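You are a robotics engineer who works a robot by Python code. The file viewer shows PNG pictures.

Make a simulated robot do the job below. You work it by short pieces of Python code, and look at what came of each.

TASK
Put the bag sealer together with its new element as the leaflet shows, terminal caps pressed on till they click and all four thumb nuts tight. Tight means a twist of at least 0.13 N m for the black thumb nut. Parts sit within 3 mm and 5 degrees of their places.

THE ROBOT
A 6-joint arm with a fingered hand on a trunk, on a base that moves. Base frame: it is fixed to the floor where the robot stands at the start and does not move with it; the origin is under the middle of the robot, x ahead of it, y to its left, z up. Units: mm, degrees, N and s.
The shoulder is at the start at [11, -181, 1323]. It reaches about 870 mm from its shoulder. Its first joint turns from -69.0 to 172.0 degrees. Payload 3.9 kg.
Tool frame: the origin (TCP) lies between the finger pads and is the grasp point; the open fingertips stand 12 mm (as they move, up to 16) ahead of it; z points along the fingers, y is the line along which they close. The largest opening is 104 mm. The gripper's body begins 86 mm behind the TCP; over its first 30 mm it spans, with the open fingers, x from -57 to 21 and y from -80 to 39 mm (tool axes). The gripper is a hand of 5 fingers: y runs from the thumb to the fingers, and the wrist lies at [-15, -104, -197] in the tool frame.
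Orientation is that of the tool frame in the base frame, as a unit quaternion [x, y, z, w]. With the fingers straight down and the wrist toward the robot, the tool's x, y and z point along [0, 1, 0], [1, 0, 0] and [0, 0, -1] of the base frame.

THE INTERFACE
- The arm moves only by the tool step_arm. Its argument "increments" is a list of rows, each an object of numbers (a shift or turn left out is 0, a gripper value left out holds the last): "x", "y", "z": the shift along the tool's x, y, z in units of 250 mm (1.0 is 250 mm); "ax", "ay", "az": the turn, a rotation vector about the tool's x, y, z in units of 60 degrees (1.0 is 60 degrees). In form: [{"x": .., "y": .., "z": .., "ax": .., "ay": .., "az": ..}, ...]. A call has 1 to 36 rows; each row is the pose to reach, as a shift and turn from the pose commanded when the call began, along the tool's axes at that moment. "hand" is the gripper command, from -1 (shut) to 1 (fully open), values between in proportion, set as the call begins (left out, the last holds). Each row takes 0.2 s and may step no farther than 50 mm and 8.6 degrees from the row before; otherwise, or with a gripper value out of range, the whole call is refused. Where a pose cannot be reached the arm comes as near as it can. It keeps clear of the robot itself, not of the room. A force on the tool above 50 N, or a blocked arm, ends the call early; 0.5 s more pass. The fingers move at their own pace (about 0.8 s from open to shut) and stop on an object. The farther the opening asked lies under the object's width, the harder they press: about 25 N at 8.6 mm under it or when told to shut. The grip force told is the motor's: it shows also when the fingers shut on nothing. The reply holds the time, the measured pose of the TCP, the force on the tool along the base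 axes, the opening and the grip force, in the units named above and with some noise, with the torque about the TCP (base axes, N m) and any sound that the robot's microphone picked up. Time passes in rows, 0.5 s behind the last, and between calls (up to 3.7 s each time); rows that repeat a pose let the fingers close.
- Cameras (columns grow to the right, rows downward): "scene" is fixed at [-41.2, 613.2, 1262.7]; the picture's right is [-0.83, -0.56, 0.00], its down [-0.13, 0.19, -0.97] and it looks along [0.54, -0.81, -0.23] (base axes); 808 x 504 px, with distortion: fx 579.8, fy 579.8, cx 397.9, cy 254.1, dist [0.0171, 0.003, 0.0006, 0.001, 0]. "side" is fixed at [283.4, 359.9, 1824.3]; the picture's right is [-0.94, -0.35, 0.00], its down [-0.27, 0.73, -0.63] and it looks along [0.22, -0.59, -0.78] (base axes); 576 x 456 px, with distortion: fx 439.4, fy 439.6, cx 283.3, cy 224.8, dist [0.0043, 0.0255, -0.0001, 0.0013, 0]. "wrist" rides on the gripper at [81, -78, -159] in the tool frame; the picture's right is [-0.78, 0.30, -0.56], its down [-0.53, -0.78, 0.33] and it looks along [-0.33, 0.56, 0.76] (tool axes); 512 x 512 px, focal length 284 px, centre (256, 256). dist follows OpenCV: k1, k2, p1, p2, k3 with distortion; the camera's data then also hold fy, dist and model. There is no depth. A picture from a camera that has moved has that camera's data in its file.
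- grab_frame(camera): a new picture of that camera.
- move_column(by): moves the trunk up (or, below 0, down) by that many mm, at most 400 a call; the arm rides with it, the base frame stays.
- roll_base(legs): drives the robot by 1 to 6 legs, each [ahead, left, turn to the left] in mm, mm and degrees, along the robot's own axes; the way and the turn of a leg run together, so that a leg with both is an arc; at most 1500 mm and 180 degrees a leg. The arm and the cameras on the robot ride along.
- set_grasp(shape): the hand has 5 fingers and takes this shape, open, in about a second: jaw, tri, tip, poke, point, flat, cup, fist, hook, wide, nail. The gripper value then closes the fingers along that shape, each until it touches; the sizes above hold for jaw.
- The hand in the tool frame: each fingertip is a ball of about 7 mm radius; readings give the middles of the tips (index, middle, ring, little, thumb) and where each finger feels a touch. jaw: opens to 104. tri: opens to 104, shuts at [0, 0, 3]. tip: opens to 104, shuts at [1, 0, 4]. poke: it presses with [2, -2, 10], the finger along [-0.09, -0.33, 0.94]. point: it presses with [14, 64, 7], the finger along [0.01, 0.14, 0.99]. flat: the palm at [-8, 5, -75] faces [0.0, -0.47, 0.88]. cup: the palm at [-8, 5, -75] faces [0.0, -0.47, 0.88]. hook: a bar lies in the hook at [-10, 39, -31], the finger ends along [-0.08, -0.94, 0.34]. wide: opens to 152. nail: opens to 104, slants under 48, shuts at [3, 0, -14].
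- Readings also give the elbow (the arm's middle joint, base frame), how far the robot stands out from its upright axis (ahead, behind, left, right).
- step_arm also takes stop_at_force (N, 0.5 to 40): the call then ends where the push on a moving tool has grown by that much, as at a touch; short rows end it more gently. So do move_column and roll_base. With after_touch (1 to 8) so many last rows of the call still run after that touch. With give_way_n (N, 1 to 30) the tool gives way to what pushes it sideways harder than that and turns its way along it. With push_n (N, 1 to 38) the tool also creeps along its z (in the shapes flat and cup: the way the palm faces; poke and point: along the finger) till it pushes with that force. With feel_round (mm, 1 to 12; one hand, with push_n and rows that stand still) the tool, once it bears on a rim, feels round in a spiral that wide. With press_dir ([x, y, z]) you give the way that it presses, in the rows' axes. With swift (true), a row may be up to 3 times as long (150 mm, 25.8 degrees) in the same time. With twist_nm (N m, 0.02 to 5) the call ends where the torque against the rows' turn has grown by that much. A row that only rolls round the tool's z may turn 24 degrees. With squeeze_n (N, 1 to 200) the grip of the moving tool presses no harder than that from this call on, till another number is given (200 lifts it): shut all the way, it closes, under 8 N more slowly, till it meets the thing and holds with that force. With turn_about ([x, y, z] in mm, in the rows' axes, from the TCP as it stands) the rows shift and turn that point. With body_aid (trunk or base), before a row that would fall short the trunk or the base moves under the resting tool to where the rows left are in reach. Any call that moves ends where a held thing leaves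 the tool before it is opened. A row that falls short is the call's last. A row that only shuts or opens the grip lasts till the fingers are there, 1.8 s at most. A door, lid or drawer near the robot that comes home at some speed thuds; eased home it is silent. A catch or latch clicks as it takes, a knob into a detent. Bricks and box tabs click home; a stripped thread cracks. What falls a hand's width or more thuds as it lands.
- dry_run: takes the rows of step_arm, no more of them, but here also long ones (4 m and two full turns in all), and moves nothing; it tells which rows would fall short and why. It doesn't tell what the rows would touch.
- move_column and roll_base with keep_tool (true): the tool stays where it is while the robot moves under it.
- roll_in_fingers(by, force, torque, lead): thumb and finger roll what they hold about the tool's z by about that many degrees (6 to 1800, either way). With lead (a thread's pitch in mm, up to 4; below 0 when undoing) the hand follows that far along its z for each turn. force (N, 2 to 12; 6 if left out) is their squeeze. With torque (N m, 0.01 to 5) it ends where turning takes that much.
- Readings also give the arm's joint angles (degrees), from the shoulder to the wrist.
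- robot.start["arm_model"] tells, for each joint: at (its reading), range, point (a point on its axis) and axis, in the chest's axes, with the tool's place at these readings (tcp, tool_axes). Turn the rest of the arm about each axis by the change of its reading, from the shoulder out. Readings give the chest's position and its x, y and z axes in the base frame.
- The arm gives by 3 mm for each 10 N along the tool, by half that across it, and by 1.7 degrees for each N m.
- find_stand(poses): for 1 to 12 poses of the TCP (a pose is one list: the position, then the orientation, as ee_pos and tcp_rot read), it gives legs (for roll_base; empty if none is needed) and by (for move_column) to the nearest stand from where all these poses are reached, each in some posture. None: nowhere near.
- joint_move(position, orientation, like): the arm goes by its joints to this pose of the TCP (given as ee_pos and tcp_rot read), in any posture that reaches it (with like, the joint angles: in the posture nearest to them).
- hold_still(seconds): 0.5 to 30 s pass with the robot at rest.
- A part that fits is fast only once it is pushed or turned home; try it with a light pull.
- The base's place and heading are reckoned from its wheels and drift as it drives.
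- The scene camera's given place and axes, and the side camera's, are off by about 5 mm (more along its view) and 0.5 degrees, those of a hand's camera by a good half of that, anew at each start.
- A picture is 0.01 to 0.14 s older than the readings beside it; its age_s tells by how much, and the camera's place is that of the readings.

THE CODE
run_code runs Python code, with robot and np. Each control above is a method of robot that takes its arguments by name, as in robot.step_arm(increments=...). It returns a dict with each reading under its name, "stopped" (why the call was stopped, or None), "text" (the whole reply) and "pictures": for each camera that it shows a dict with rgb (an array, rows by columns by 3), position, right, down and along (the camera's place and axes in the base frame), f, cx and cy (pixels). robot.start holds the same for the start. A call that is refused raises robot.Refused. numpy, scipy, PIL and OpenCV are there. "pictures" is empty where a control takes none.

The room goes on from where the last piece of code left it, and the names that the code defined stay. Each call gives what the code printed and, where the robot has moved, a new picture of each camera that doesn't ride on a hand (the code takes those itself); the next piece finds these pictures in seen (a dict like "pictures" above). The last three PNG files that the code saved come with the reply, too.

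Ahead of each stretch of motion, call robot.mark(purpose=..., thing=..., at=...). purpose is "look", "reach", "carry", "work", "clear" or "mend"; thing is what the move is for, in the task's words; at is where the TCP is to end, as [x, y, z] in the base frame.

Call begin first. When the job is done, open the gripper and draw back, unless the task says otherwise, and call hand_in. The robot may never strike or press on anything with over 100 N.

Request:
begin()

```text
The code runs in /workdir/runs/start0.
time_s: 0.0
ee_pos: [582.3, -185.1, 1113.5]
tcp_rot: [0.707, 0.707, 0.0, -0.002]
wrist_force: [0.0, 0.0, 0.4]
torque: [0.03, 0.0, -0.02]
width: 103.7
gripper_force: 0.0
shape: jaw
fingertips: [[6.0, 58.4, 3.4], [-11.7, 58.9, 3.9], [-28.3, 58.9, 0.3], [-42.3, 56.8, -18.1], [-0.4, -58.6, 2.7]]
joint angles: [43.0, -8.0, 0.0, 96.3, -8.2, -102.0, -0.9]
elbow: [253.6, -135.4, 1103.3]
trunk travel left (down, up): [-425.0, 32.0]
robot x, y, heading: [0.7, 1.7, -0.1]
stands out: [658.0, 284.0, 284.0, 284.0]
chest position: [-27.2, -1.7, 1322.2]
chest axes: [[1.0, 0.0, -0.005], [0.0, 1.0, 0.0017], [0.005, -0.0017, 1.0]]
at 0 s; pictures: scene, side
```

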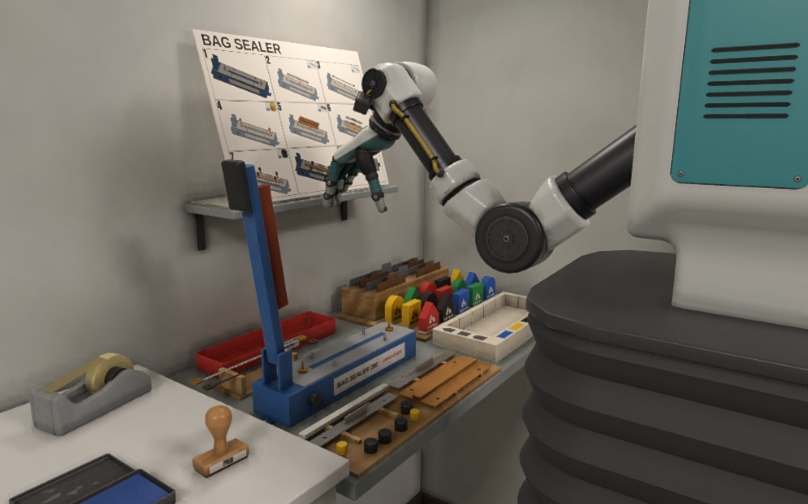

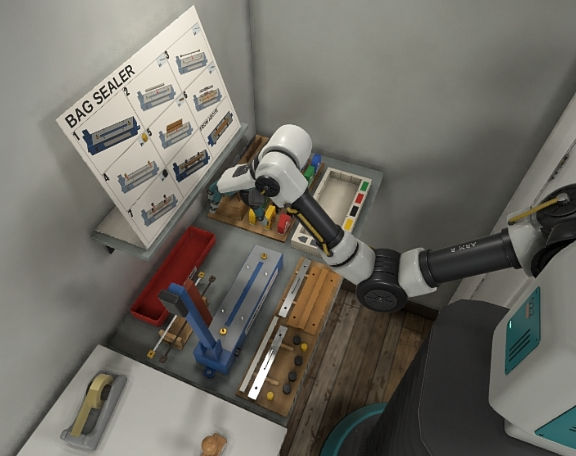

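```python
import numpy as np, cv2
from PIL import Image
print({k:(v if k!='pictures' else list(v.keys())) for k,v in robot.start.items()})
r=robot.grab_frame(camera='wrist')
print(r['text'])
w=r['pictures']['wrist']
print({k:v for k,v in w.items() if k!='rgb'})
Image.fromarray(w['rgb']).resize((1024,1024),Image.LANCZOS).save('w.png')
s=robot.start['pictures']['side']['rgb']
Image.fromarray(s).crop((40,0,260,260)).resize((1100,1300),Image.LANCZOS).save('a.png')
s=robot.start['pictures']['scene']['rgb']
Image.fromarray(s).crop((180,20,400,220)).resize((1320,1200),Image.LANCZOS).save('b.png')
```

```text
{'stopped': None, 'text': 'time_s: 0.0\nee_pos: [582.3, -185.1, 1113.5]\ntcp_rot: [0.707, 0.707, 0.0, -0.002]\nwrist_force: [0.0, 0.0, 0.4]\ntorque: [0.03, 0.0, -0.02]\nwidth: 103.7\ngripper_force: 0.0\nshape: jaw\nfingertips: [[6.0, 58.4, 3.4], [-11.7, 58.9, 3.9], [-28.3, 58.9, 0.3], [-42.3, 56.8, -18.1], [-0.4, -58.6, 2.7]]\njoint angles: [43.0, -8.0, 0.0, 96.3, -8.2, -102.0, -0.9]\nelbow: [253.6, -135.4, 1103.3]\ntrunk travel left (down, up): [-425.0, 32.0]\nrobot x, y, heading: [0.7, 1.7, -0.1]\nstands out: [658.0, 284.0, 284.0, 284.0]\nchest position: [-27.2, -1.7, 1322.2]\nchest axes: [[1.0, 0.0, -0.005], [0.0, 1.0, 0.0017], [0.005, -0.0017, 1.0]]', 'time_s': 0.0, 'ee_pos': [582.3, -185.1, 1113.5], 'tcp_rot': [0.707, 0.707, 0.0, -0.002], 'wrist_force': [0.0, 0.0, 0.4], 'torque': [0.03, 0.0, -0.02], 'width': 103.7, 'gripper_force': 0.0, 'shape': 'jaw', 'fingertips': [[6.0, 58.4, 3.4], [-11.7, 58.9, 3.9], [-28.3, 58.9, 0.3], [-42.3, 56.8, -18.1], [-0.4, -58.6, 2.7]], 'joint angles': [43.0, -8.0, 0.0, 96.3, -8.2, -102.0, -0.9], 'elbow': [253.6, -135.4, 1103.3], 'trunk travel left (down, up)': [-425.0, 32.0], 'robot x, y, heading': [0.7, 1.7, -0.1], 'stands out': [658.0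, 284.0, 284.0, 284.0], 'chest position': [-27.2, -1.7, 1322.2], 'chest axes': [[1.0, 0.0, -0.005], [0.0, 1.0, 0.0017], [0.005, -0.0017, 1.0]], 'pictures': ['scene', 'wrist', 'side'], 'arm_model': {'at': [42.99, -7.99, 0.0, 96.3, -8.16, -102.0, -0.9], 'range': [[-66.0, 170.0], [-23.0, 147.0], [0.0, 0.0], [2.0, 144.0], [-164.0, 164.0], [-115.0, 115.0], [-172.0, 172.0]], 'point': [[38.0, -109.3, 1.3], [38.0, -179.0, 1.4], [105.2, -165.3, -70.5], [283.7, -133.4, -217.7], [369.3, -130.6, -163.4], [502.9, -195.2, -7.6], [536.2, -195.3, -51.4]], 'axis': [[0.0, -1.0, 0.0017], [-0.7305, -0.0012, -0.683], [0.0, 0.0, 0.0], [0.095, -0.9905, -0.0999], [0.6519, -0.014, 0.7582], [-0.0127, -0.9999, -0.0075], [0.6062, -0.0018, -0.7953]], 'slides': [False, False, False, False, False, False, False], 'tcp': [608.4, -180.7, -204.3], 'tool_axes': [[0.0002, 1.0, -0.0021], [1.0, -0.0002, 0.0055], [0.0055, -0.0021, -1.0]]}}
taken
{'position': array([ 503.8, -104. , 1270.7]), 'right': array([ 0.2974, -0.7764,  0.5558]), 'down': array([-0.7781, -0.5344, -0.3304]), 'along': array([ 0.5535, -0.3341, -0.7629]), 'f': 284.3, 'cx': 256.0, 'cy': 256.0, 'age_s': 0.028}
at 0 s; pictures: w.png, a.png, b.png
```

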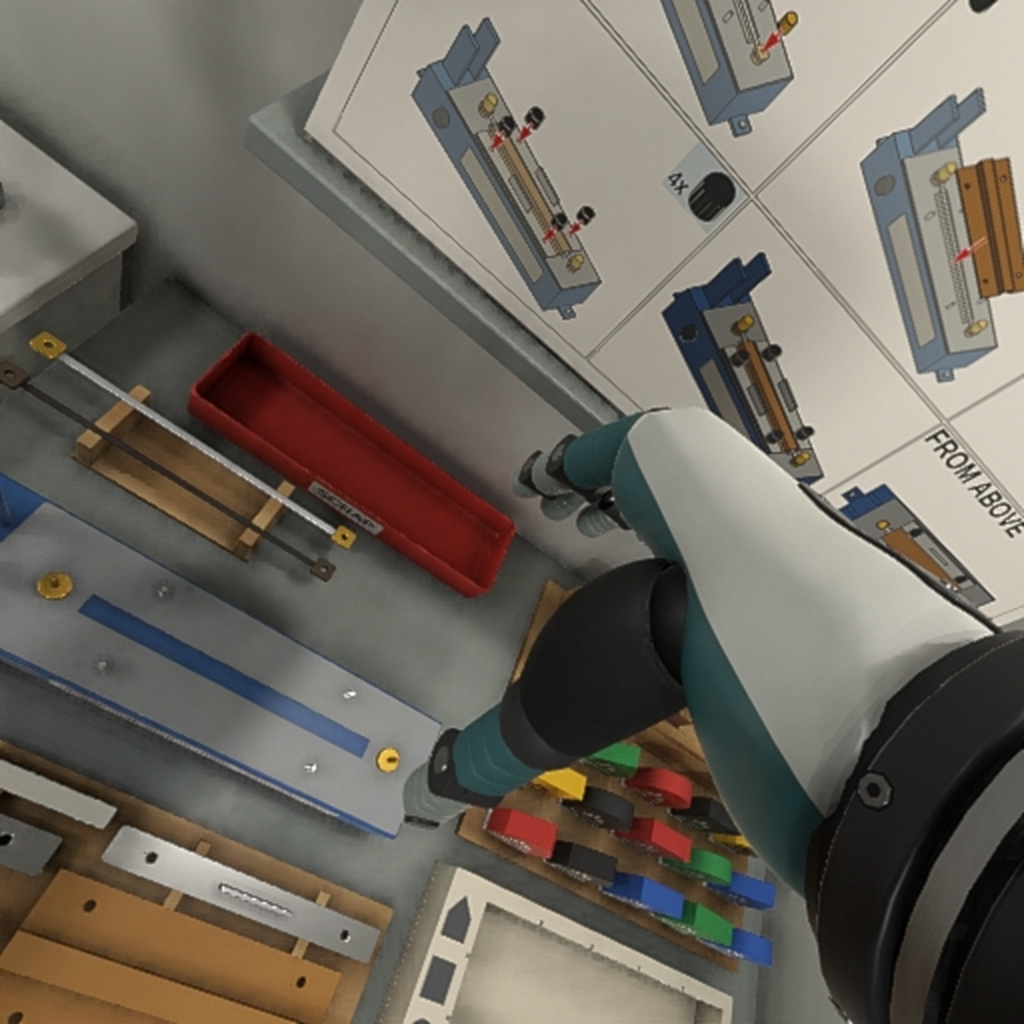

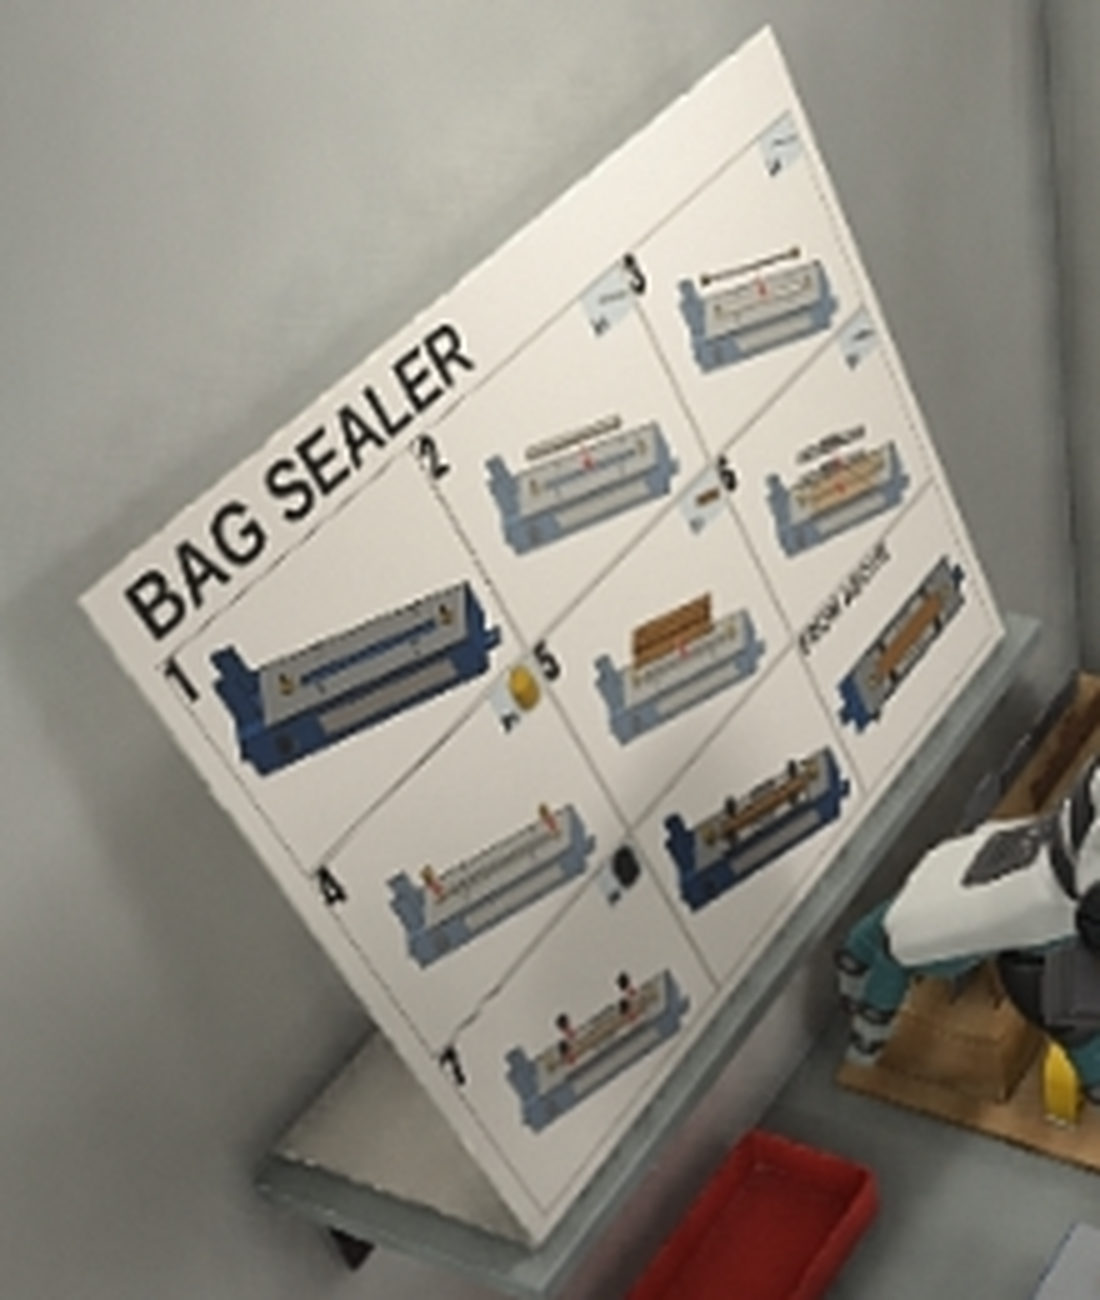

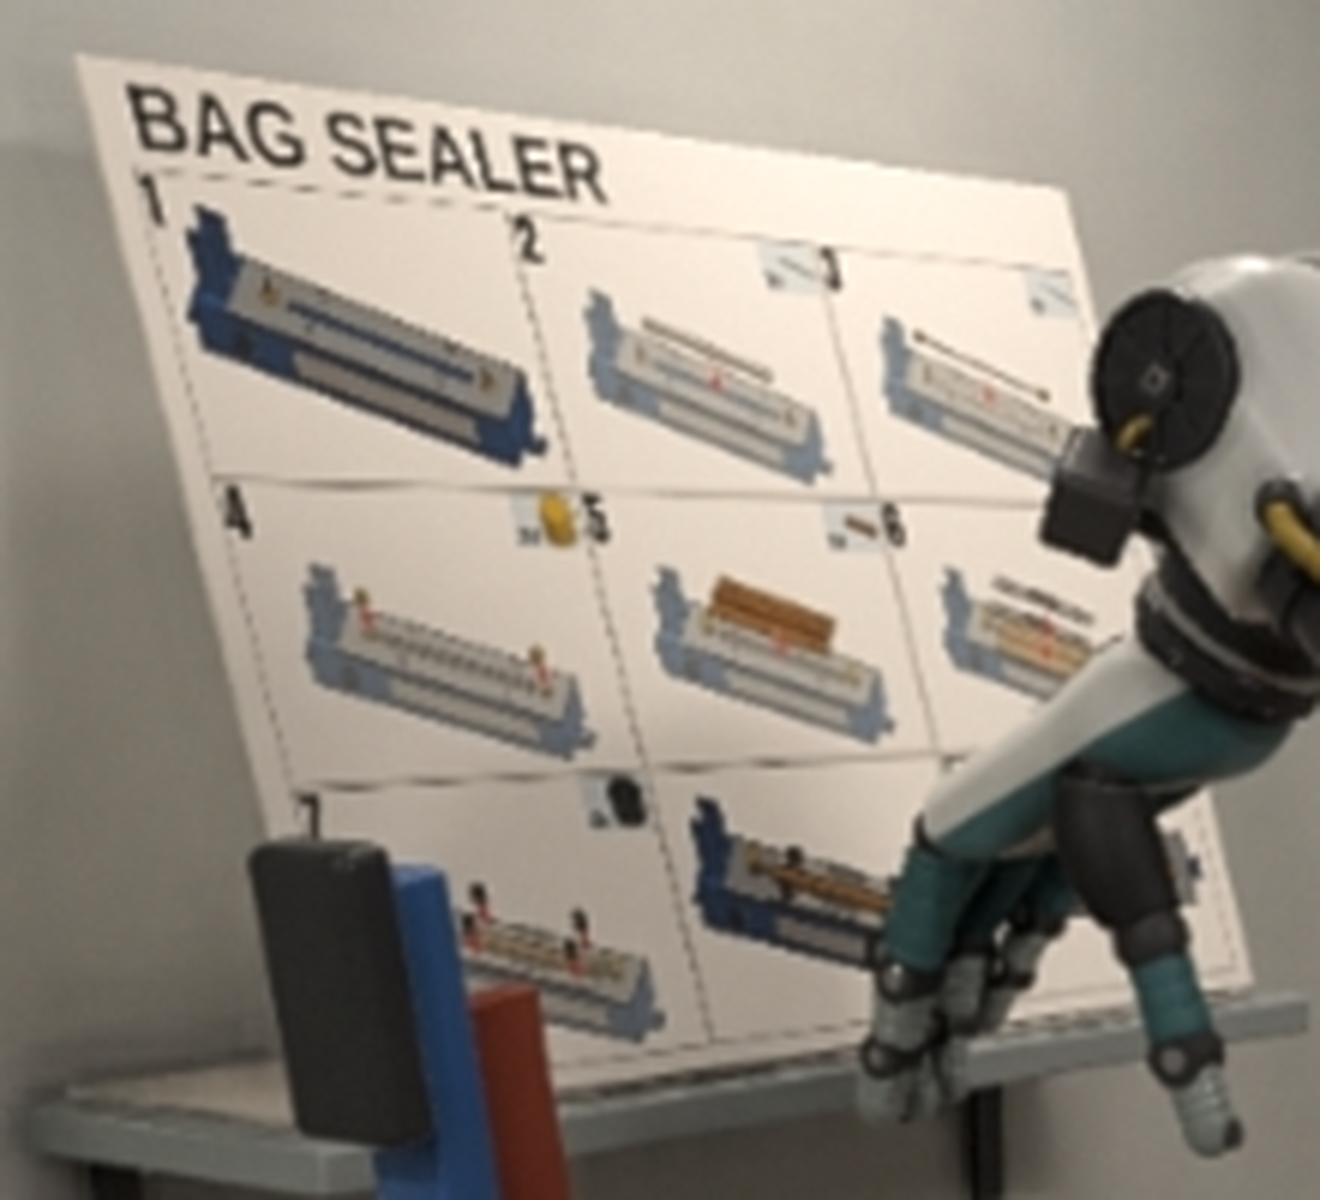

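```python
def grab(cam,n=6):
    ps=[robot.grab_frame(camera=cam)['pictures'][cam] for i in range(n)]
    p=dict(ps[-1]); p['rgb']=np.mean([q['rgb'].astype(float) for q in ps],0).round().astype(np.uint8)
    return p
def crop(p,box,sc,name):
    im=Image.fromarray(p['rgb'] if isinstance(p,dict) else p).crop(box)
    im=im.resize((int(im.width*sc),int(im.height*sc)),Image.BICUBIC); im.save(name); return im
S0=grab('scene',10); D0=grab('side',10); W0=grab('wrist',10)
print({k:v for k,v in S0.items() if k!='rgb'});print({k:v for k,v in D0.items() if k!='rgb'})
crop(S0,(180,280,540,500),4,'a.png')
crop(D0,(110,210,360,430),6,'b.png')
crop(W0,(0,140,280,512),4,'w.png')
```

```text
{'position': array([ -41.2,  613.2, 1262.7]), 'right': array([-0.831 , -0.5563,  0.    ]), 'down': array([-0.1293,  0.1931, -0.9726]), 'along': array([ 0.541 , -0.8082, -0.2324]), 'f': 579.8, 'cx': 397.9, 'cy': 254.1, 'fy': 579.8, 'dist': array([0.0171, 0.003 , 0.0006, 0.001 , 0.    ]), 'model': 'radial', 'age_s': 0.09}
{'position': array([ 283.4,  359.9, 1824.3]), 'right': array([-0.9365, -0.3508,  0.    ]), 'down': array([-0.2721,  0.7264, -0.6311]), 'along': array([ 0.2214, -0.591 , -0.7757]), 'f': 439.4, 'cx': 283.3, 'cy': 224.8, 'fy': 439.6, 'dist': array([ 0.0043,  0.0255, -0.0001,  0.0013,  0.    ]), 'model': 'radial', 'age_s': 0.092}
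at 0 s; pictures: a.png, b.png, w.png
```

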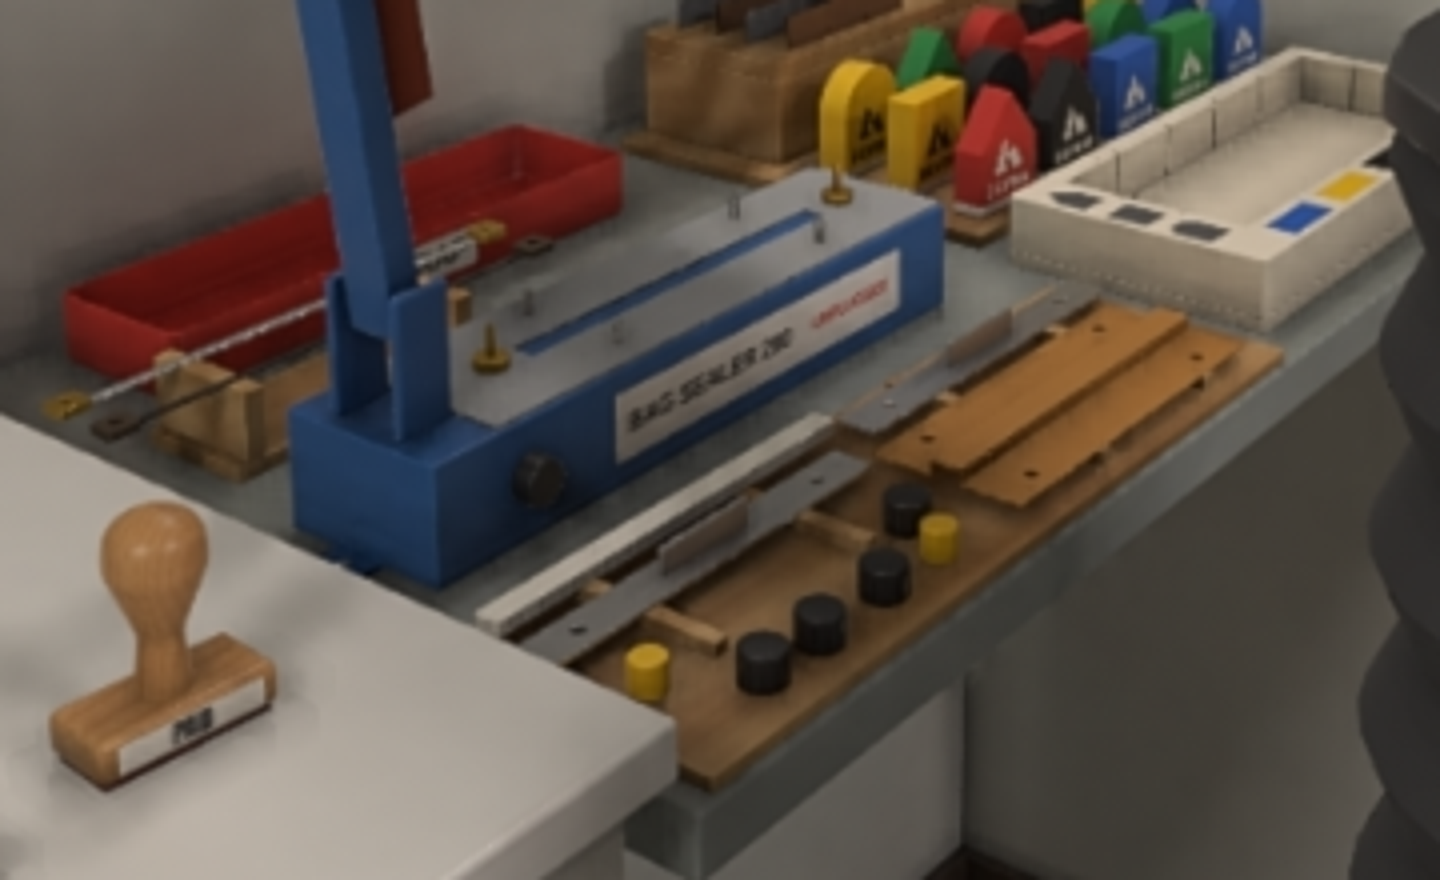

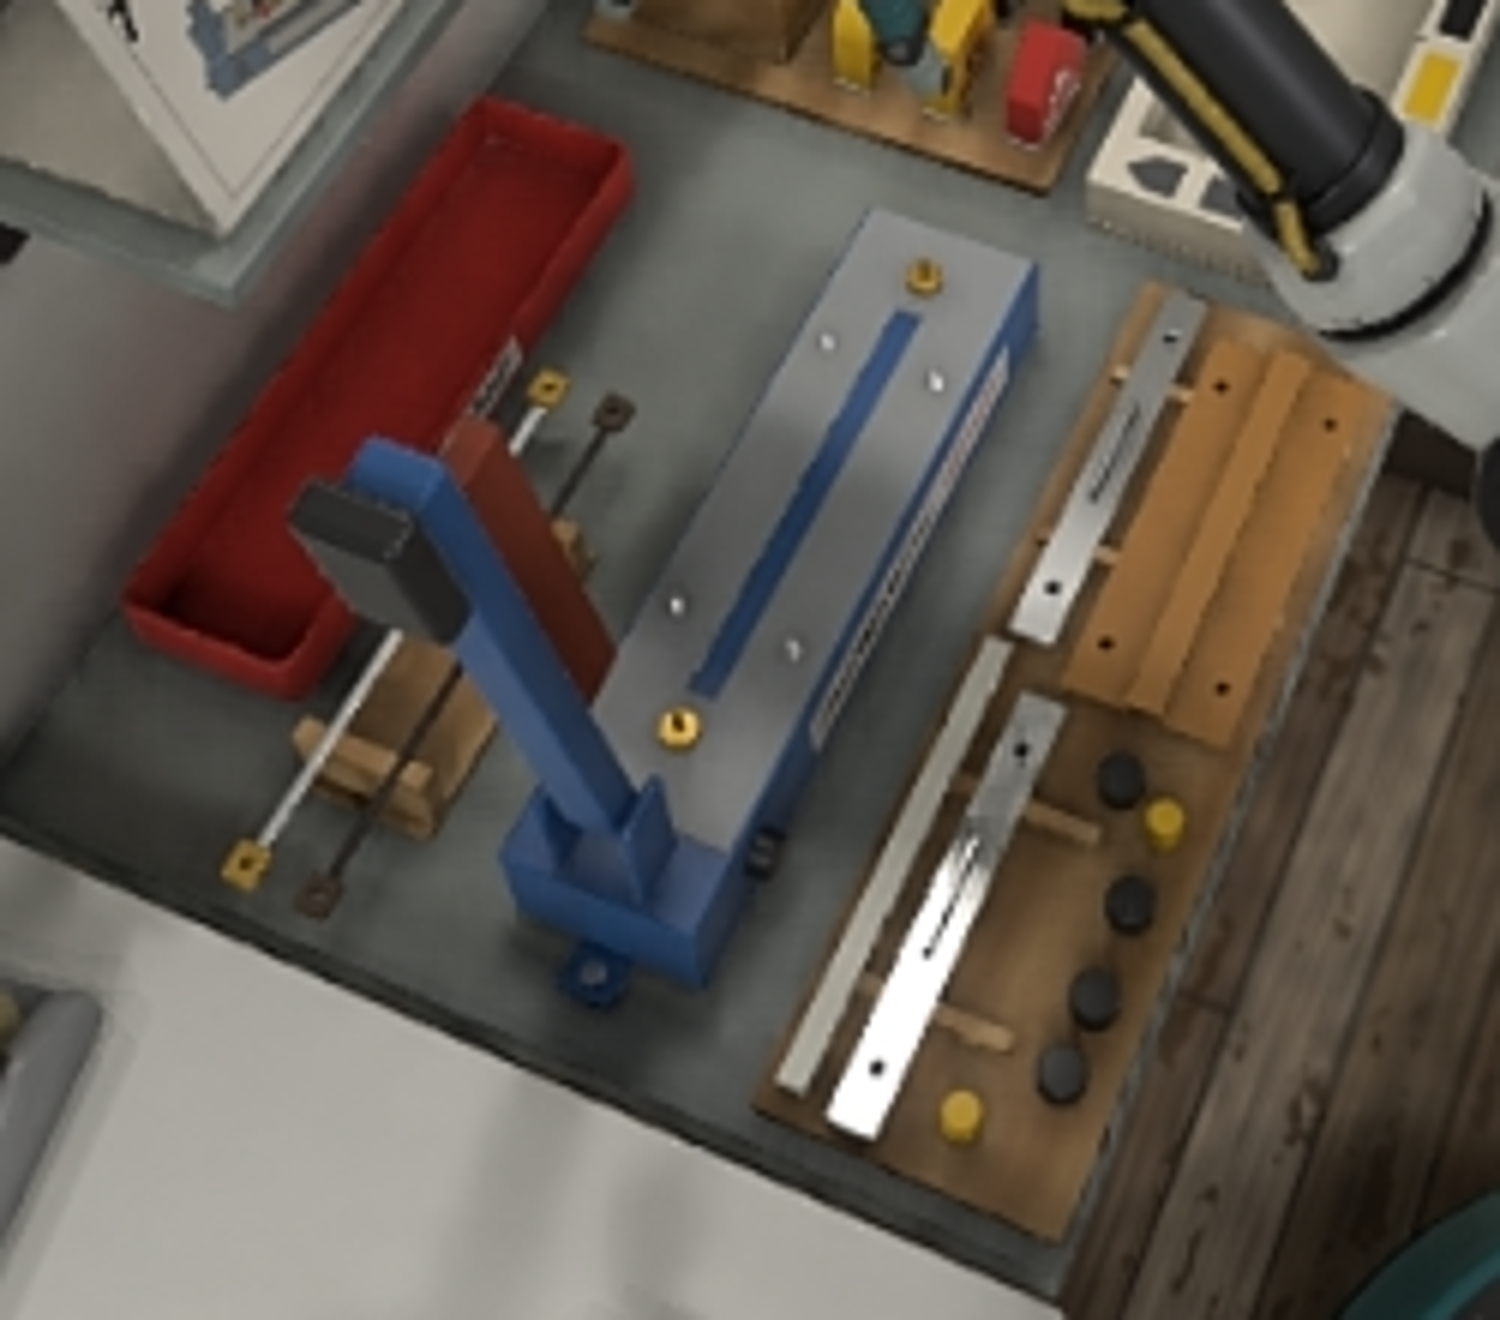

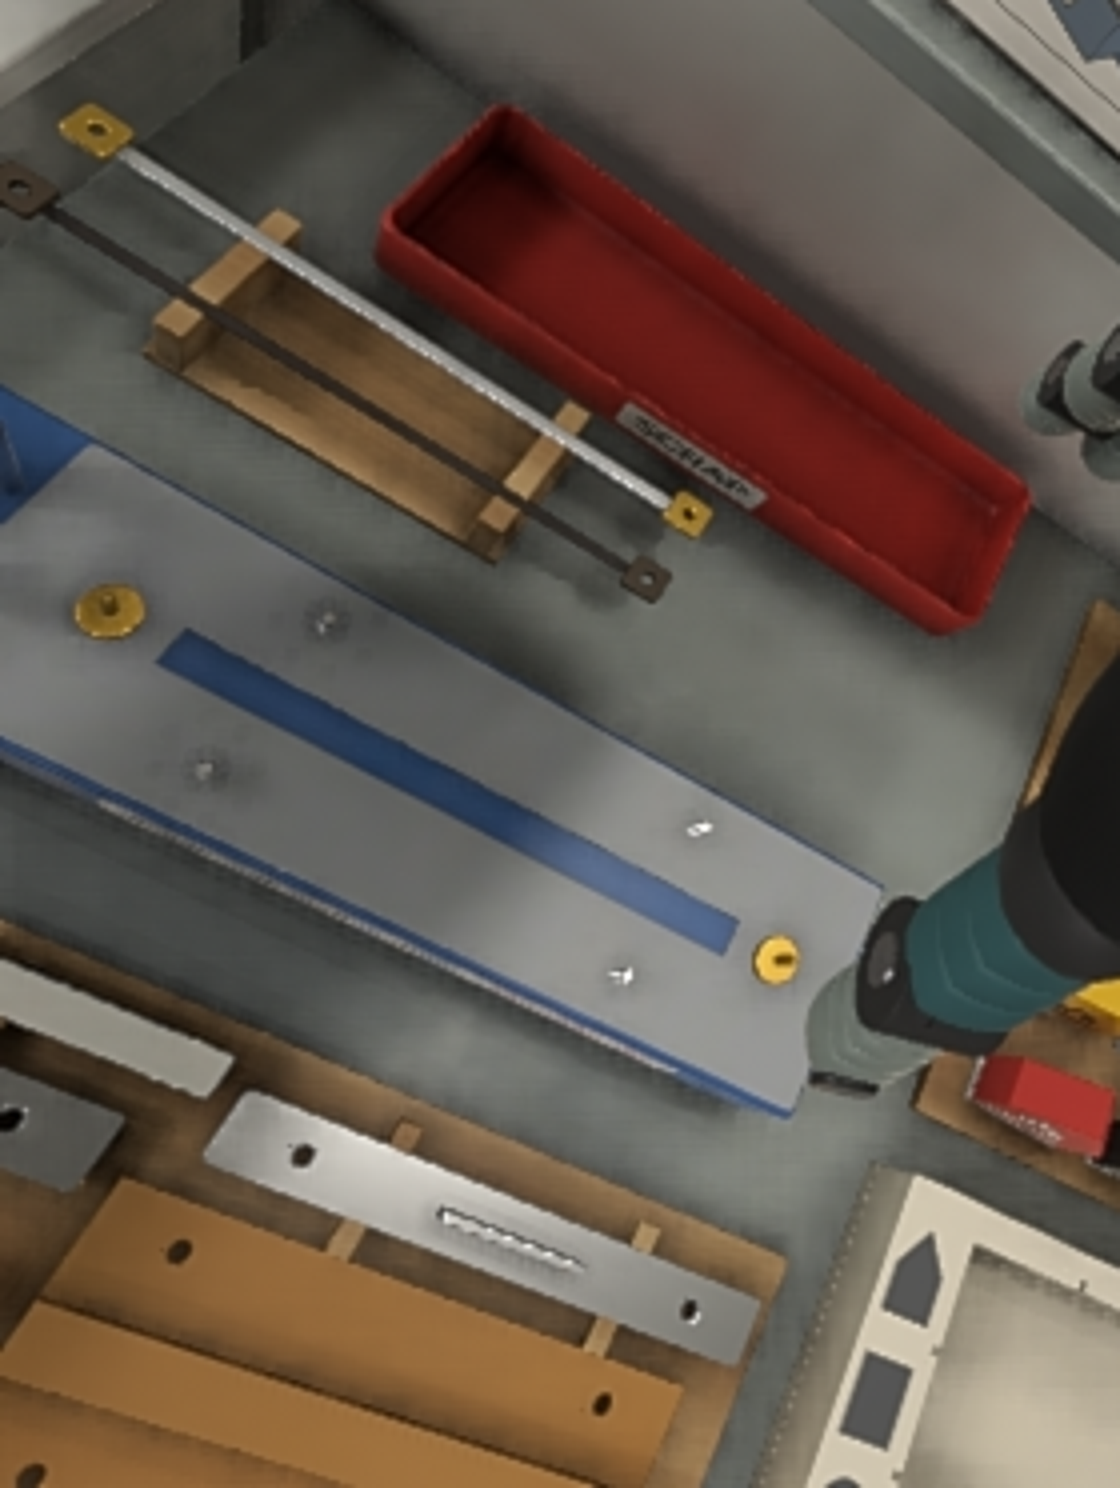

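```python
crop(W0,(190,0,512,320),4,'w.png')
def rect(p,quad,size,name):
    H=cv2.getPerspectiveTransform(np.float32(quad),np.float32([[0,0],[size[0],0],size,[0,size[1]]]))
    im=cv2.warpPerspective(p['rgb'],H,size,flags=cv2.INTER_CUBIC); Image.fromarray(im).save(name)
rect(D0,[(55.5,119.5),(193.5,4.5),(240.5,126.5),(147,248.5)],(1500,1100),'a.png')
rect(S0,[(192,28.5),(357,50.5),(388.5,183),(235,208)],(1500,1100),'b.png')
```

```text
at 0 s; pictures: w.png, a.png, b.png
```

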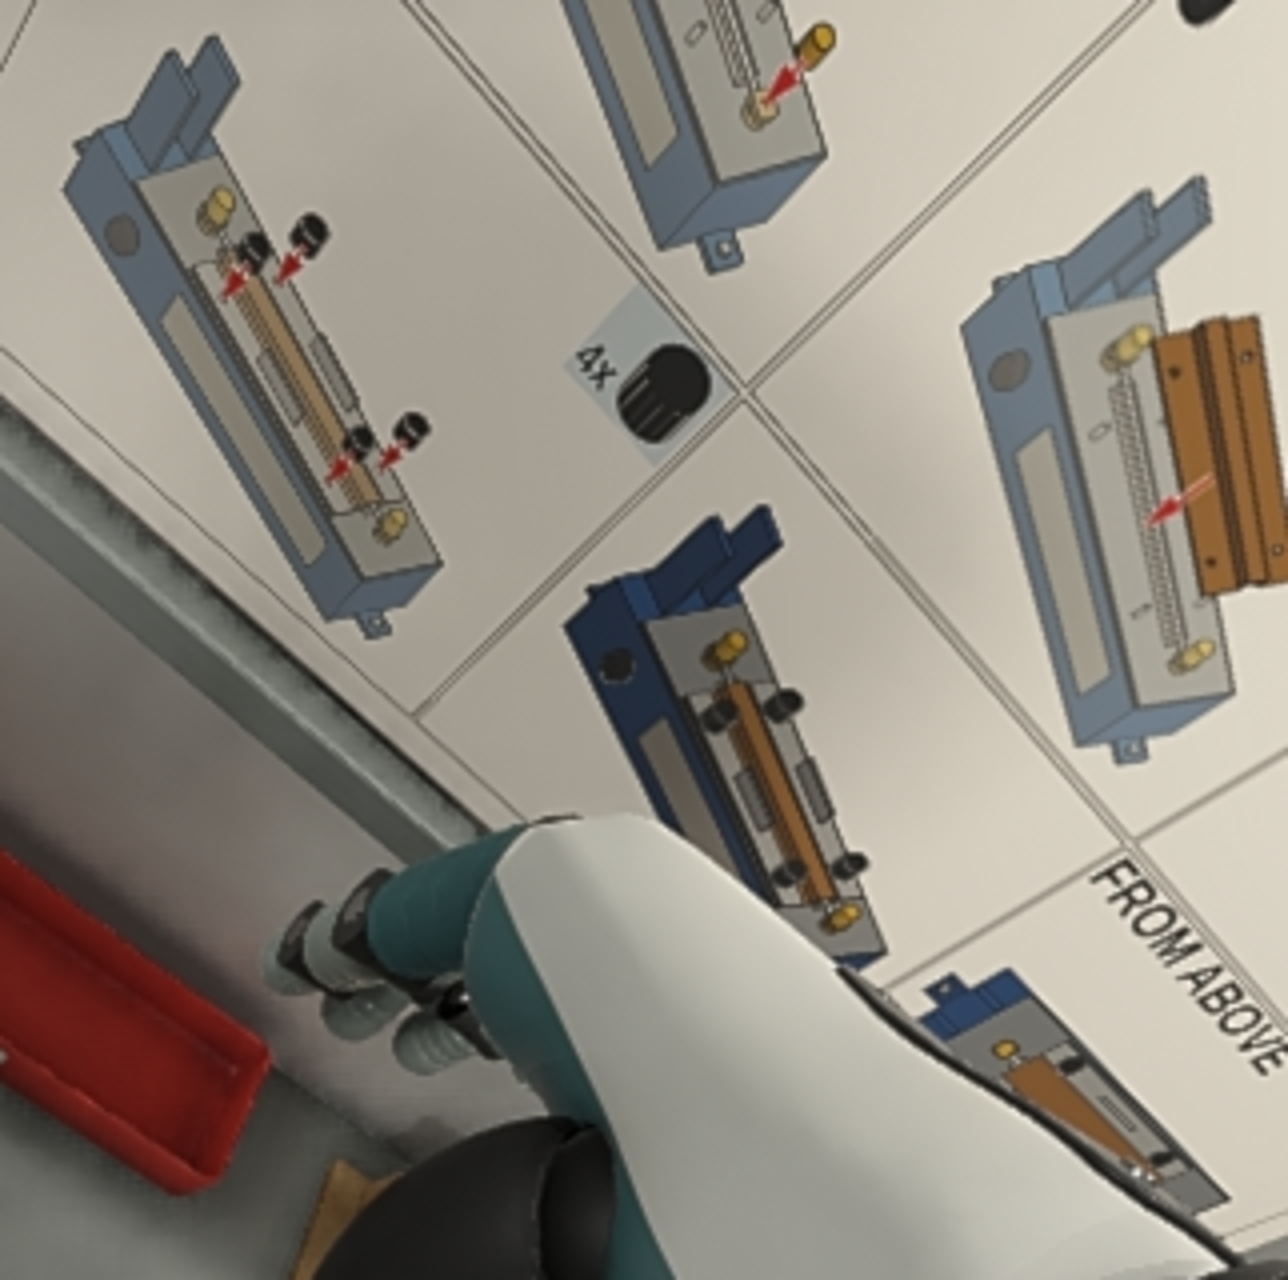

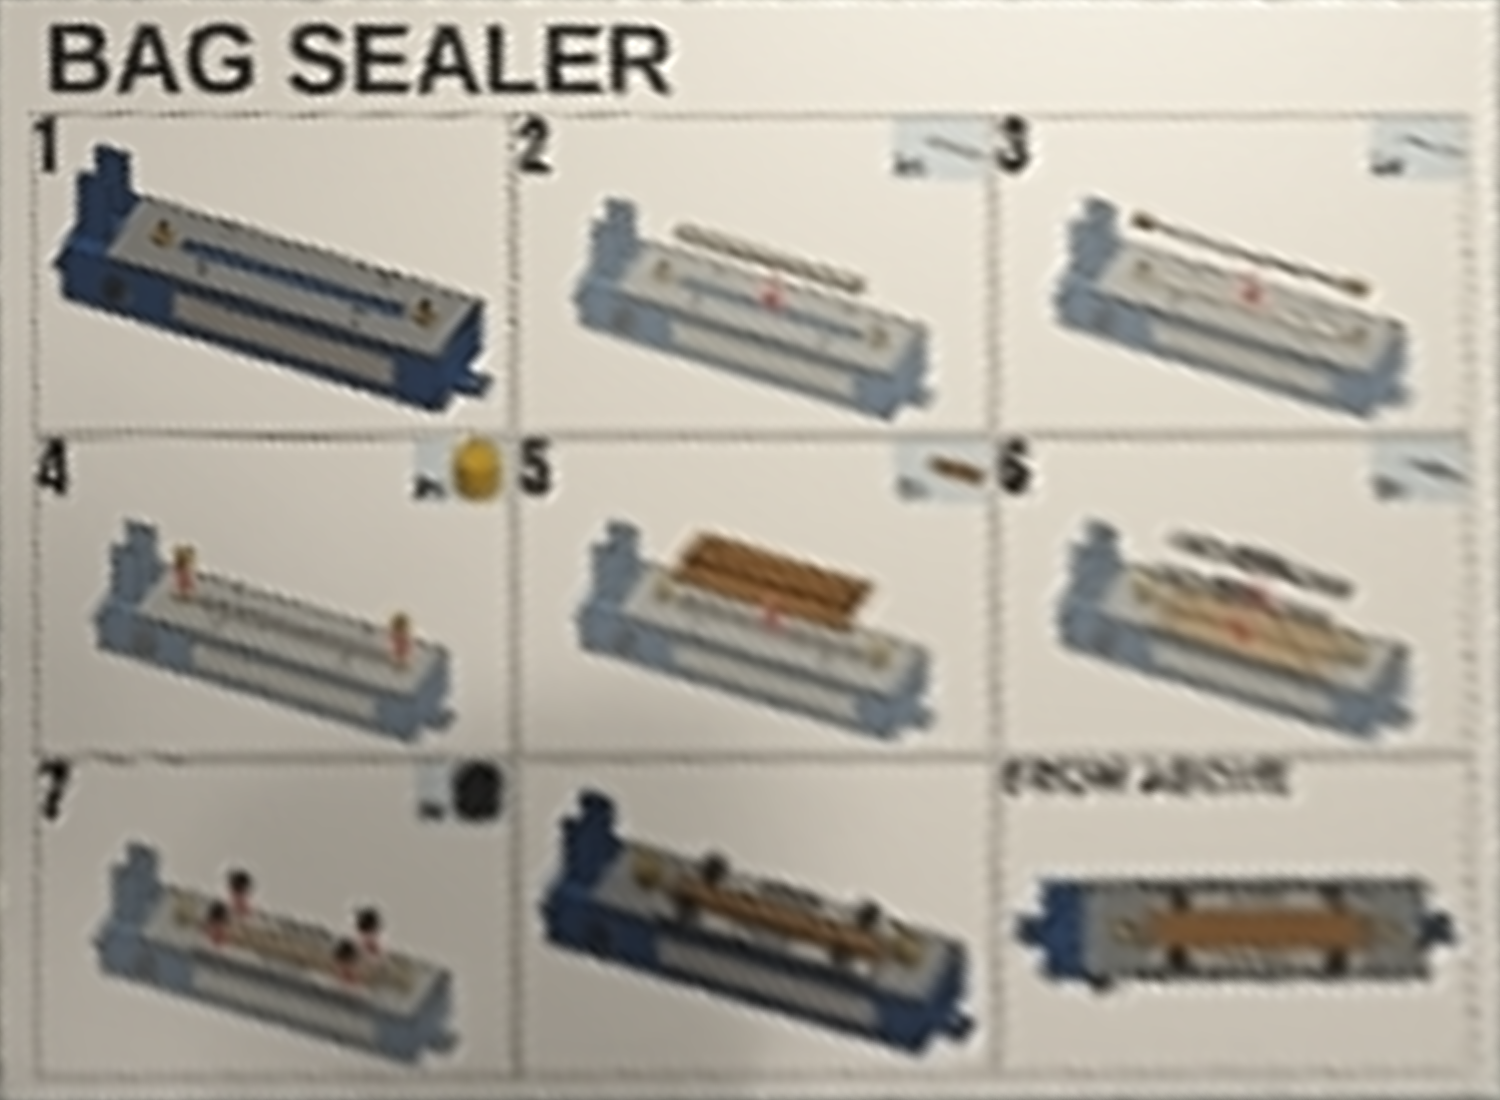

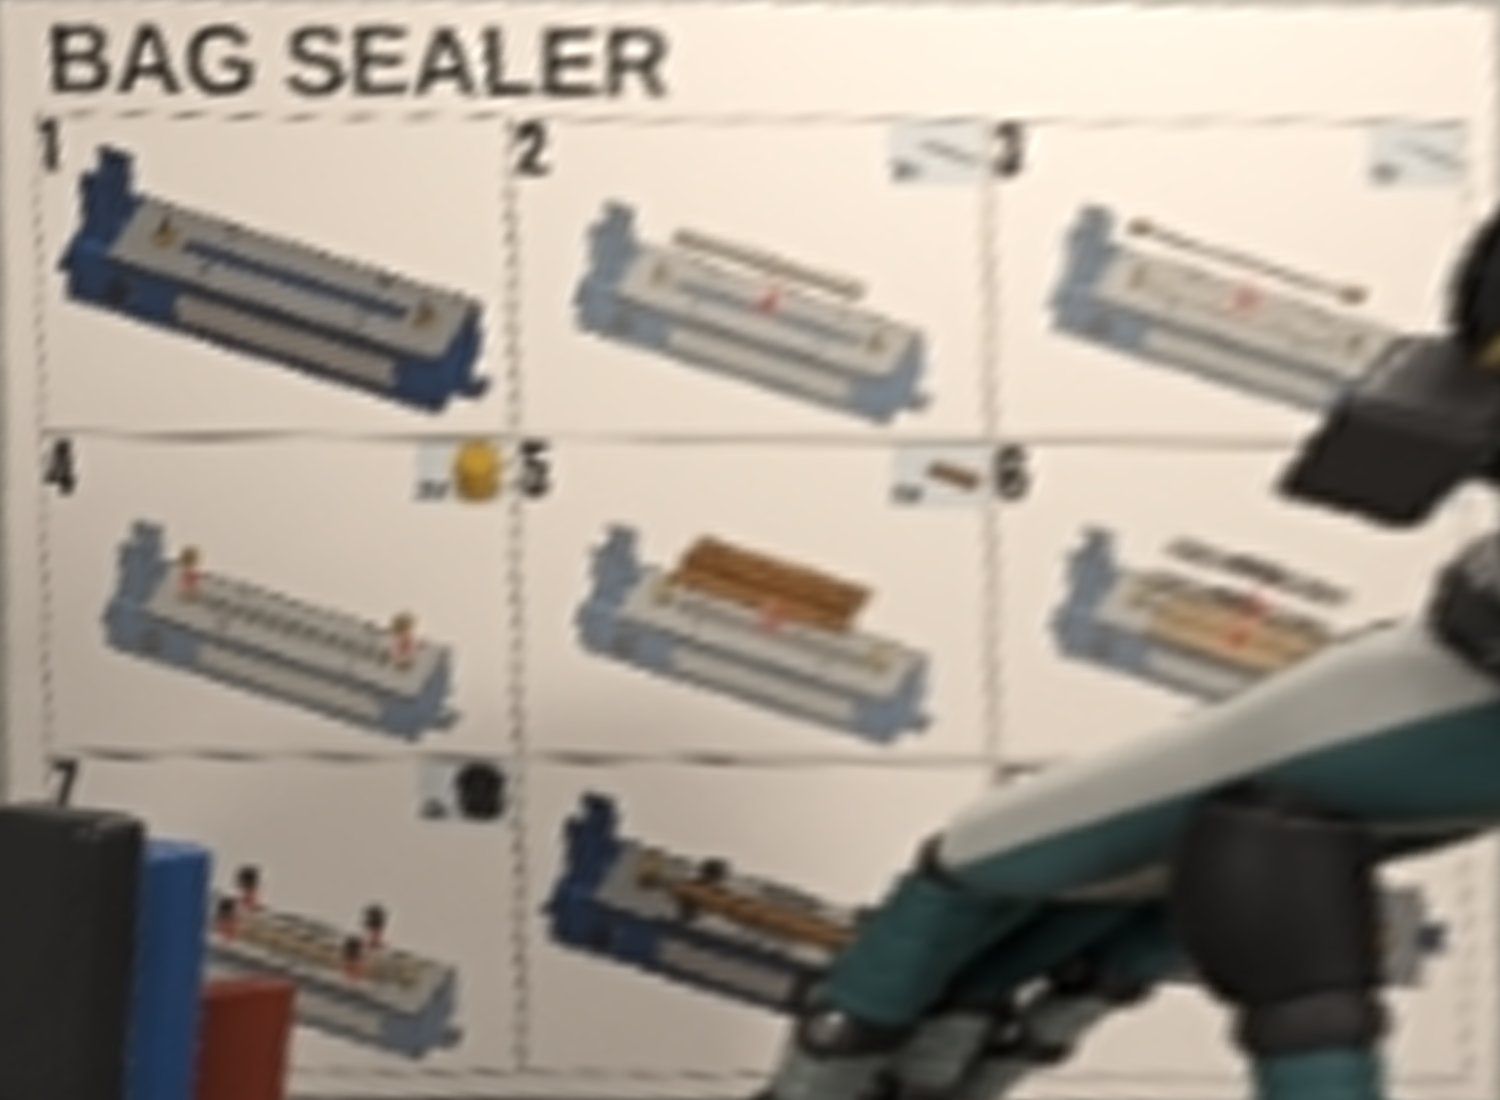

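```python
from scipy.spatial.transform import Rotation as Rot
from scipy.optimize import least_squares
np.set_printoptions(precision=2,suppress=True,linewidth=160)
def camR(p): 
    M=np.array([p['right'],p['down'],p['along']]).T
    u,s,vt=np.linalg.svd(M); return u@vt
def proj(p,X):
    X=np.atleast_2d(np.array(X,float)); c=(X-p['position'])@camR(p)
    x=c[:,0]/c[:,2];y=c[:,1]/c[:,2]
    if 'dist' in p:
        k1,k2,p1,p2,k3=p['dist']; r2=x*x+y*y; k=1+k1*r2+k2*r2**2+k3*r2**3
        x,y=x*k+2*p1*x*y+p2*(r2+2*x*x), y*k+p1*(r2+2*y*y)+2*p2*x*y
    return np.stack([p['f']*x+p['cx'],p.get('fy',p['f'])*y+p['cy']],1)
def ray(p,uv):
    K=np.array([[p['f'],0,p['cx']],[0,p.get('fy',p['f']),p['cy']],[0,0,1]])
    q=cv2.undistortPoints(np.array([[uv]],float),K,np.array(p.get('dist',np.zeros(5)),float))[0,0]
    d=camR(p)@np.array([q[0],q[1],1]); return d/np.linalg.norm(d)
def onz(p,uv,z):
    d=ray(p,uv); return p['position']+d*(z-p['position'][2])/d[2]
def tri(obs):
    A=np.zeros((3,3));b=np.zeros(3)
    for p,uv in obs:
        d=ray(p,uv);M=np.eye(3)-np.outer(d,d);A+=M;b+=M@p['position']
    X=np.linalg.solve(A,b)
    return X,[ (proj(p,X)[0]-uv).round(1).tolist() for p,uv in obs]
def cc(o,sc,d): return {k:np.array(o)+np.array(v)/sc for k,v in d.items()}
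oD=cc((110,210),6,dict(tA=(679,729),tB=(924,277),slFB=(900,311),slFF=(921,318),slNB=(692,688),slNF=(715,697),eF=(548,387),eN=(246,863),oF=(613,412),oN=(320,893),
 b1F=(1171,338),b1N=(1052,588),b2F=(1022,749),b2N=(877,1068),cFB=(1221,386),cFF=(1330,424),cNB=(1106,643),cNF=(1221,688),n1=(1121,778),n2=(1130,902),n3=(1094,995),n4=(1061,1072),k1=(1165,820),k2=(961,1114),
 stFB=(990,637),stFF=(1012,644),stNB=(778,1080),stNF=(803,1090),sFB=(827,341),sFF=(936,381),sNB=(677,604),sNF=(794,648),plFB=(872,208),plFF=(1035,263)))
oS=cc((180,280),4,dict(tA=(491,358),tB=(836,194),eN=(66,405),eF=(487,231),oN=(112,427),oF=(533,245),b1F=(1060,300),b1N=(889,404),b2F=(818,481),b2N=(577,630),cFB=(1099,328),cFF=(1197,357),cNB=(927,438),cNF=(1032,473),n1=(907,493),n2=(884,559),n3=(820,605),n4=(764,644),k1=(938,523),k2=(647,654),
 stFB=(815,413),stFF=(835,420),stNB=(476,611),stNF=(497,620),slNB=(514,348),slNF=(532,355),slFB=(806,210),sFB=(734,197),sFF=(819,220),sNB=(530,290),sNF=(617,321),plFF=(940,204)))
oW=cc((0,140),4,dict(tA=(110,611),tB=(776,960),eN=(96,129),eF=(688,514),oN=(19,187),oF=(647,579),b1N=(302,1155),b1F=(689,1310),b2F=(10,1118),cNB=(179,1251),cFB=(602,1404),cNF=(31,1475),slNB=(189,629),slNF=(157,661),slFB=(740,920),slFF=(724,955),stFB=(236,1058),stFF=(208,1095),plFB=(883,889),plFF=(793,1108)))
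for k in oD:
    obs=[(p,o[k]) for p,o in ((D0,oD),(S0,oS),(W0,oW)) if k in o]
    if len(obs)>1: print(k,*tri(obs))
```

```text
tA [576.54 -27.61 857.23] [[1.9, -1.8], [-1.0, 1.6], [-1.8, -3.0]]
tB [ 566.1  -260.43  859.04] [[1.7, -0.9], [-0.7, 0.3], [-1.0, -2.6]]
slFB [ 572.21 -243.58  854.29] [[1.3, -1.4], [-0.8, 0.6], [-1.6, -1.6]]
slFF [ 564.37 -249.4   839.59] [[1.5, -0.3], [-0.2, -3.1]]
slNB [581.26 -46.61 853.44] [[1.5, -1.8], [-0.9, 1.5], [-1.9, -2.3]]
slNF [570.15 -45.62 853.83] [[1.6, -1.5], [-0.8, 1.3], [-1.4, -2.7]]
eF [ 703.74 -159.9   841.27] [[2.2, -1.2], [-1.2, 1.0], [-0.5, -2.4]]
eN [714.64  75.38 840.37] [[2.2, -1.8], [-1.5, 2.0], [-1.1, -3.2]]
oF [ 671.46 -158.13  841.85] [[2.0, -1.3], [-0.8, 1.0], [-0.8, -2.7]]
oN [682.7   76.61 840.11] [[1.6, -1.7], [-0.7, 2.0], [-1.4, -3.1]]
b1F [ 461.22 -296.19  816.16] [[1.3, -1.1], [-0.9, 0.4], [-1.4, -1.6]]
b1N [ 468.02 -158.41  814.93] [[1.5, -1.4], [-0.8, 0.8], [-1.6, -2.3]]
b2F [454.59 -85.37 813.74] [[1.3, -1.5], [-1.1, 1.1], [-1.8, -1.8]]
b2N [458.82  59.18 819.15] [[1.3, -0.6], [-2.2, 0.4]]
cFB [ 431.72 -280.26  814.96] [[1.3, -1.1], [-1.0, 0.4], [-1.4, -1.8]]
cFF [ 379.9  -275.1   815.78] [[1.0, -0.3], [-1.5, 0.3]]
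cNB [ 438.23 -142.44  813.88] [[1.3, -1.4], [-0.7, 0.8], [-1.7, -2.2]]
cNF [ 386.68 -140.21  813.5 ] [[1.2, -1.5], [-1.0, 1.0], [-2.2, -1.6]]
n1 [410.1  -79.99 825.19] [[1.3, -0.5], [-2.0, 0.4]]
n2 [389.69 -32.74 825.33] [[1.3, -0.5], [-2.2, 0.4]]
n3 [390.66   6.71 825.52] [[1.3, -0.5], [-2.2, 0.4]]
n4 [392.38  38.16 825.42] [[1.4, -0.6], [-2.4, 0.4]]
k1 [388.44 -69.52 823.79] [[1.0, -0.4], [-1.6, 0.3]]
k2 [421.85  65.57 825.52] [[1.4, -0.6], [-2.4, 0.4]]
stFB [ 484.63 -126.5   818.46] [[1.3, -1.8], [-0.8, 1.2], [-2.2, -1.9]]
stFF [ 474.22 -125.96  818.69] [[1.4, -1.5], [-1.0, 1.0], [-1.7, -1.9]]
stNB [490.37  77.57 825.2 ] [[1.5, -0.8], [-2.6, 0.4]]
stNF [480.18  77.69 825.1 ] [[1.5, -0.7], [-2.6, 0.4]]
sFB [ 590.08 -206.12  869.56] [[1.4, -0.5], [-2.0, 0.3]]
sFF [ 538.22 -202.84  870.43] [[1.3, -0.5], [-1.9, 0.3]]
sNB [595.86 -69.   869.75] [[1.8, -0.8], [-2.7, 0.4]]
sNF [544.82 -67.18 868.9 ] [[1.3, -0.5], [-2.0, 0.3]]
plFB [ 611.61 -303.84  830.67] [[1.5, -0.1], [-0.0, -2.7]]
plFF [ 525.24 -289.38  853.15] [[1.3, -1.2], [-1.0, 0.4], [-1.5, -1.3]]
at 0 s; pictures: none, as the robot has not moved
```

```python
from PIL import ImageDraw
def gcrop(p,box,sc,name,pts=None,step=10,gain=1.0,grid=True,lines=None,gamma=1.0):
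    a=p['rgb'] if isinstance(p,dict) else p
    a=np.clip(255*(a.astype(float)*gain/255)**gamma,0,255).astype(np.uint8)
    im=Image.fromarray(a).crop(box); im=im.resize((int(im.width*sc),int(im.height*sc)),Image.BICUBIC)
    d=ImageDraw.Draw(im)
    if grid:
        for u in range((box[0]//step+1)*step,box[2],step):
            X=(u-box[0])*sc; d.line([(X,0),(X,8)],fill=(0,255,0)); d.text((X+2,8),str(u),fill=(0,255,0))
        for v in range((box[1]//step+1)*step,box[3],step):
            Y=(v-box[1])*sc; d.line([(0,Y),(8,Y)],fill=(0,255,0)); d.text((10,Y-5),str(v),fill=(0,255,0))
    if pts is not None:
        for q in pts:
            X=(q[0]-box[0])*sc;Y=(q[1]-box[1])*sc
            d.line([(X-5,Y),(X+5,Y)],fill=(255,0,255)); d.line([(X,Y-5),(X,Y+5)],fill=(255,0,255))
    if lines is not None:
        for L in lines:
            d.line([((q[0]-box[0])*sc,(q[1]-box[1])*sc) for q in L],fill=(0,255,255))
    im.save(name); return im
gcrop(S0,(170,140,410,430),5,'a.png',gamma=0.8)
gcrop(D0,(80,130,280,400),5,'b.png',gamma=0.8)
```

```text
at 0 s; pictures: a.png, b.png
```

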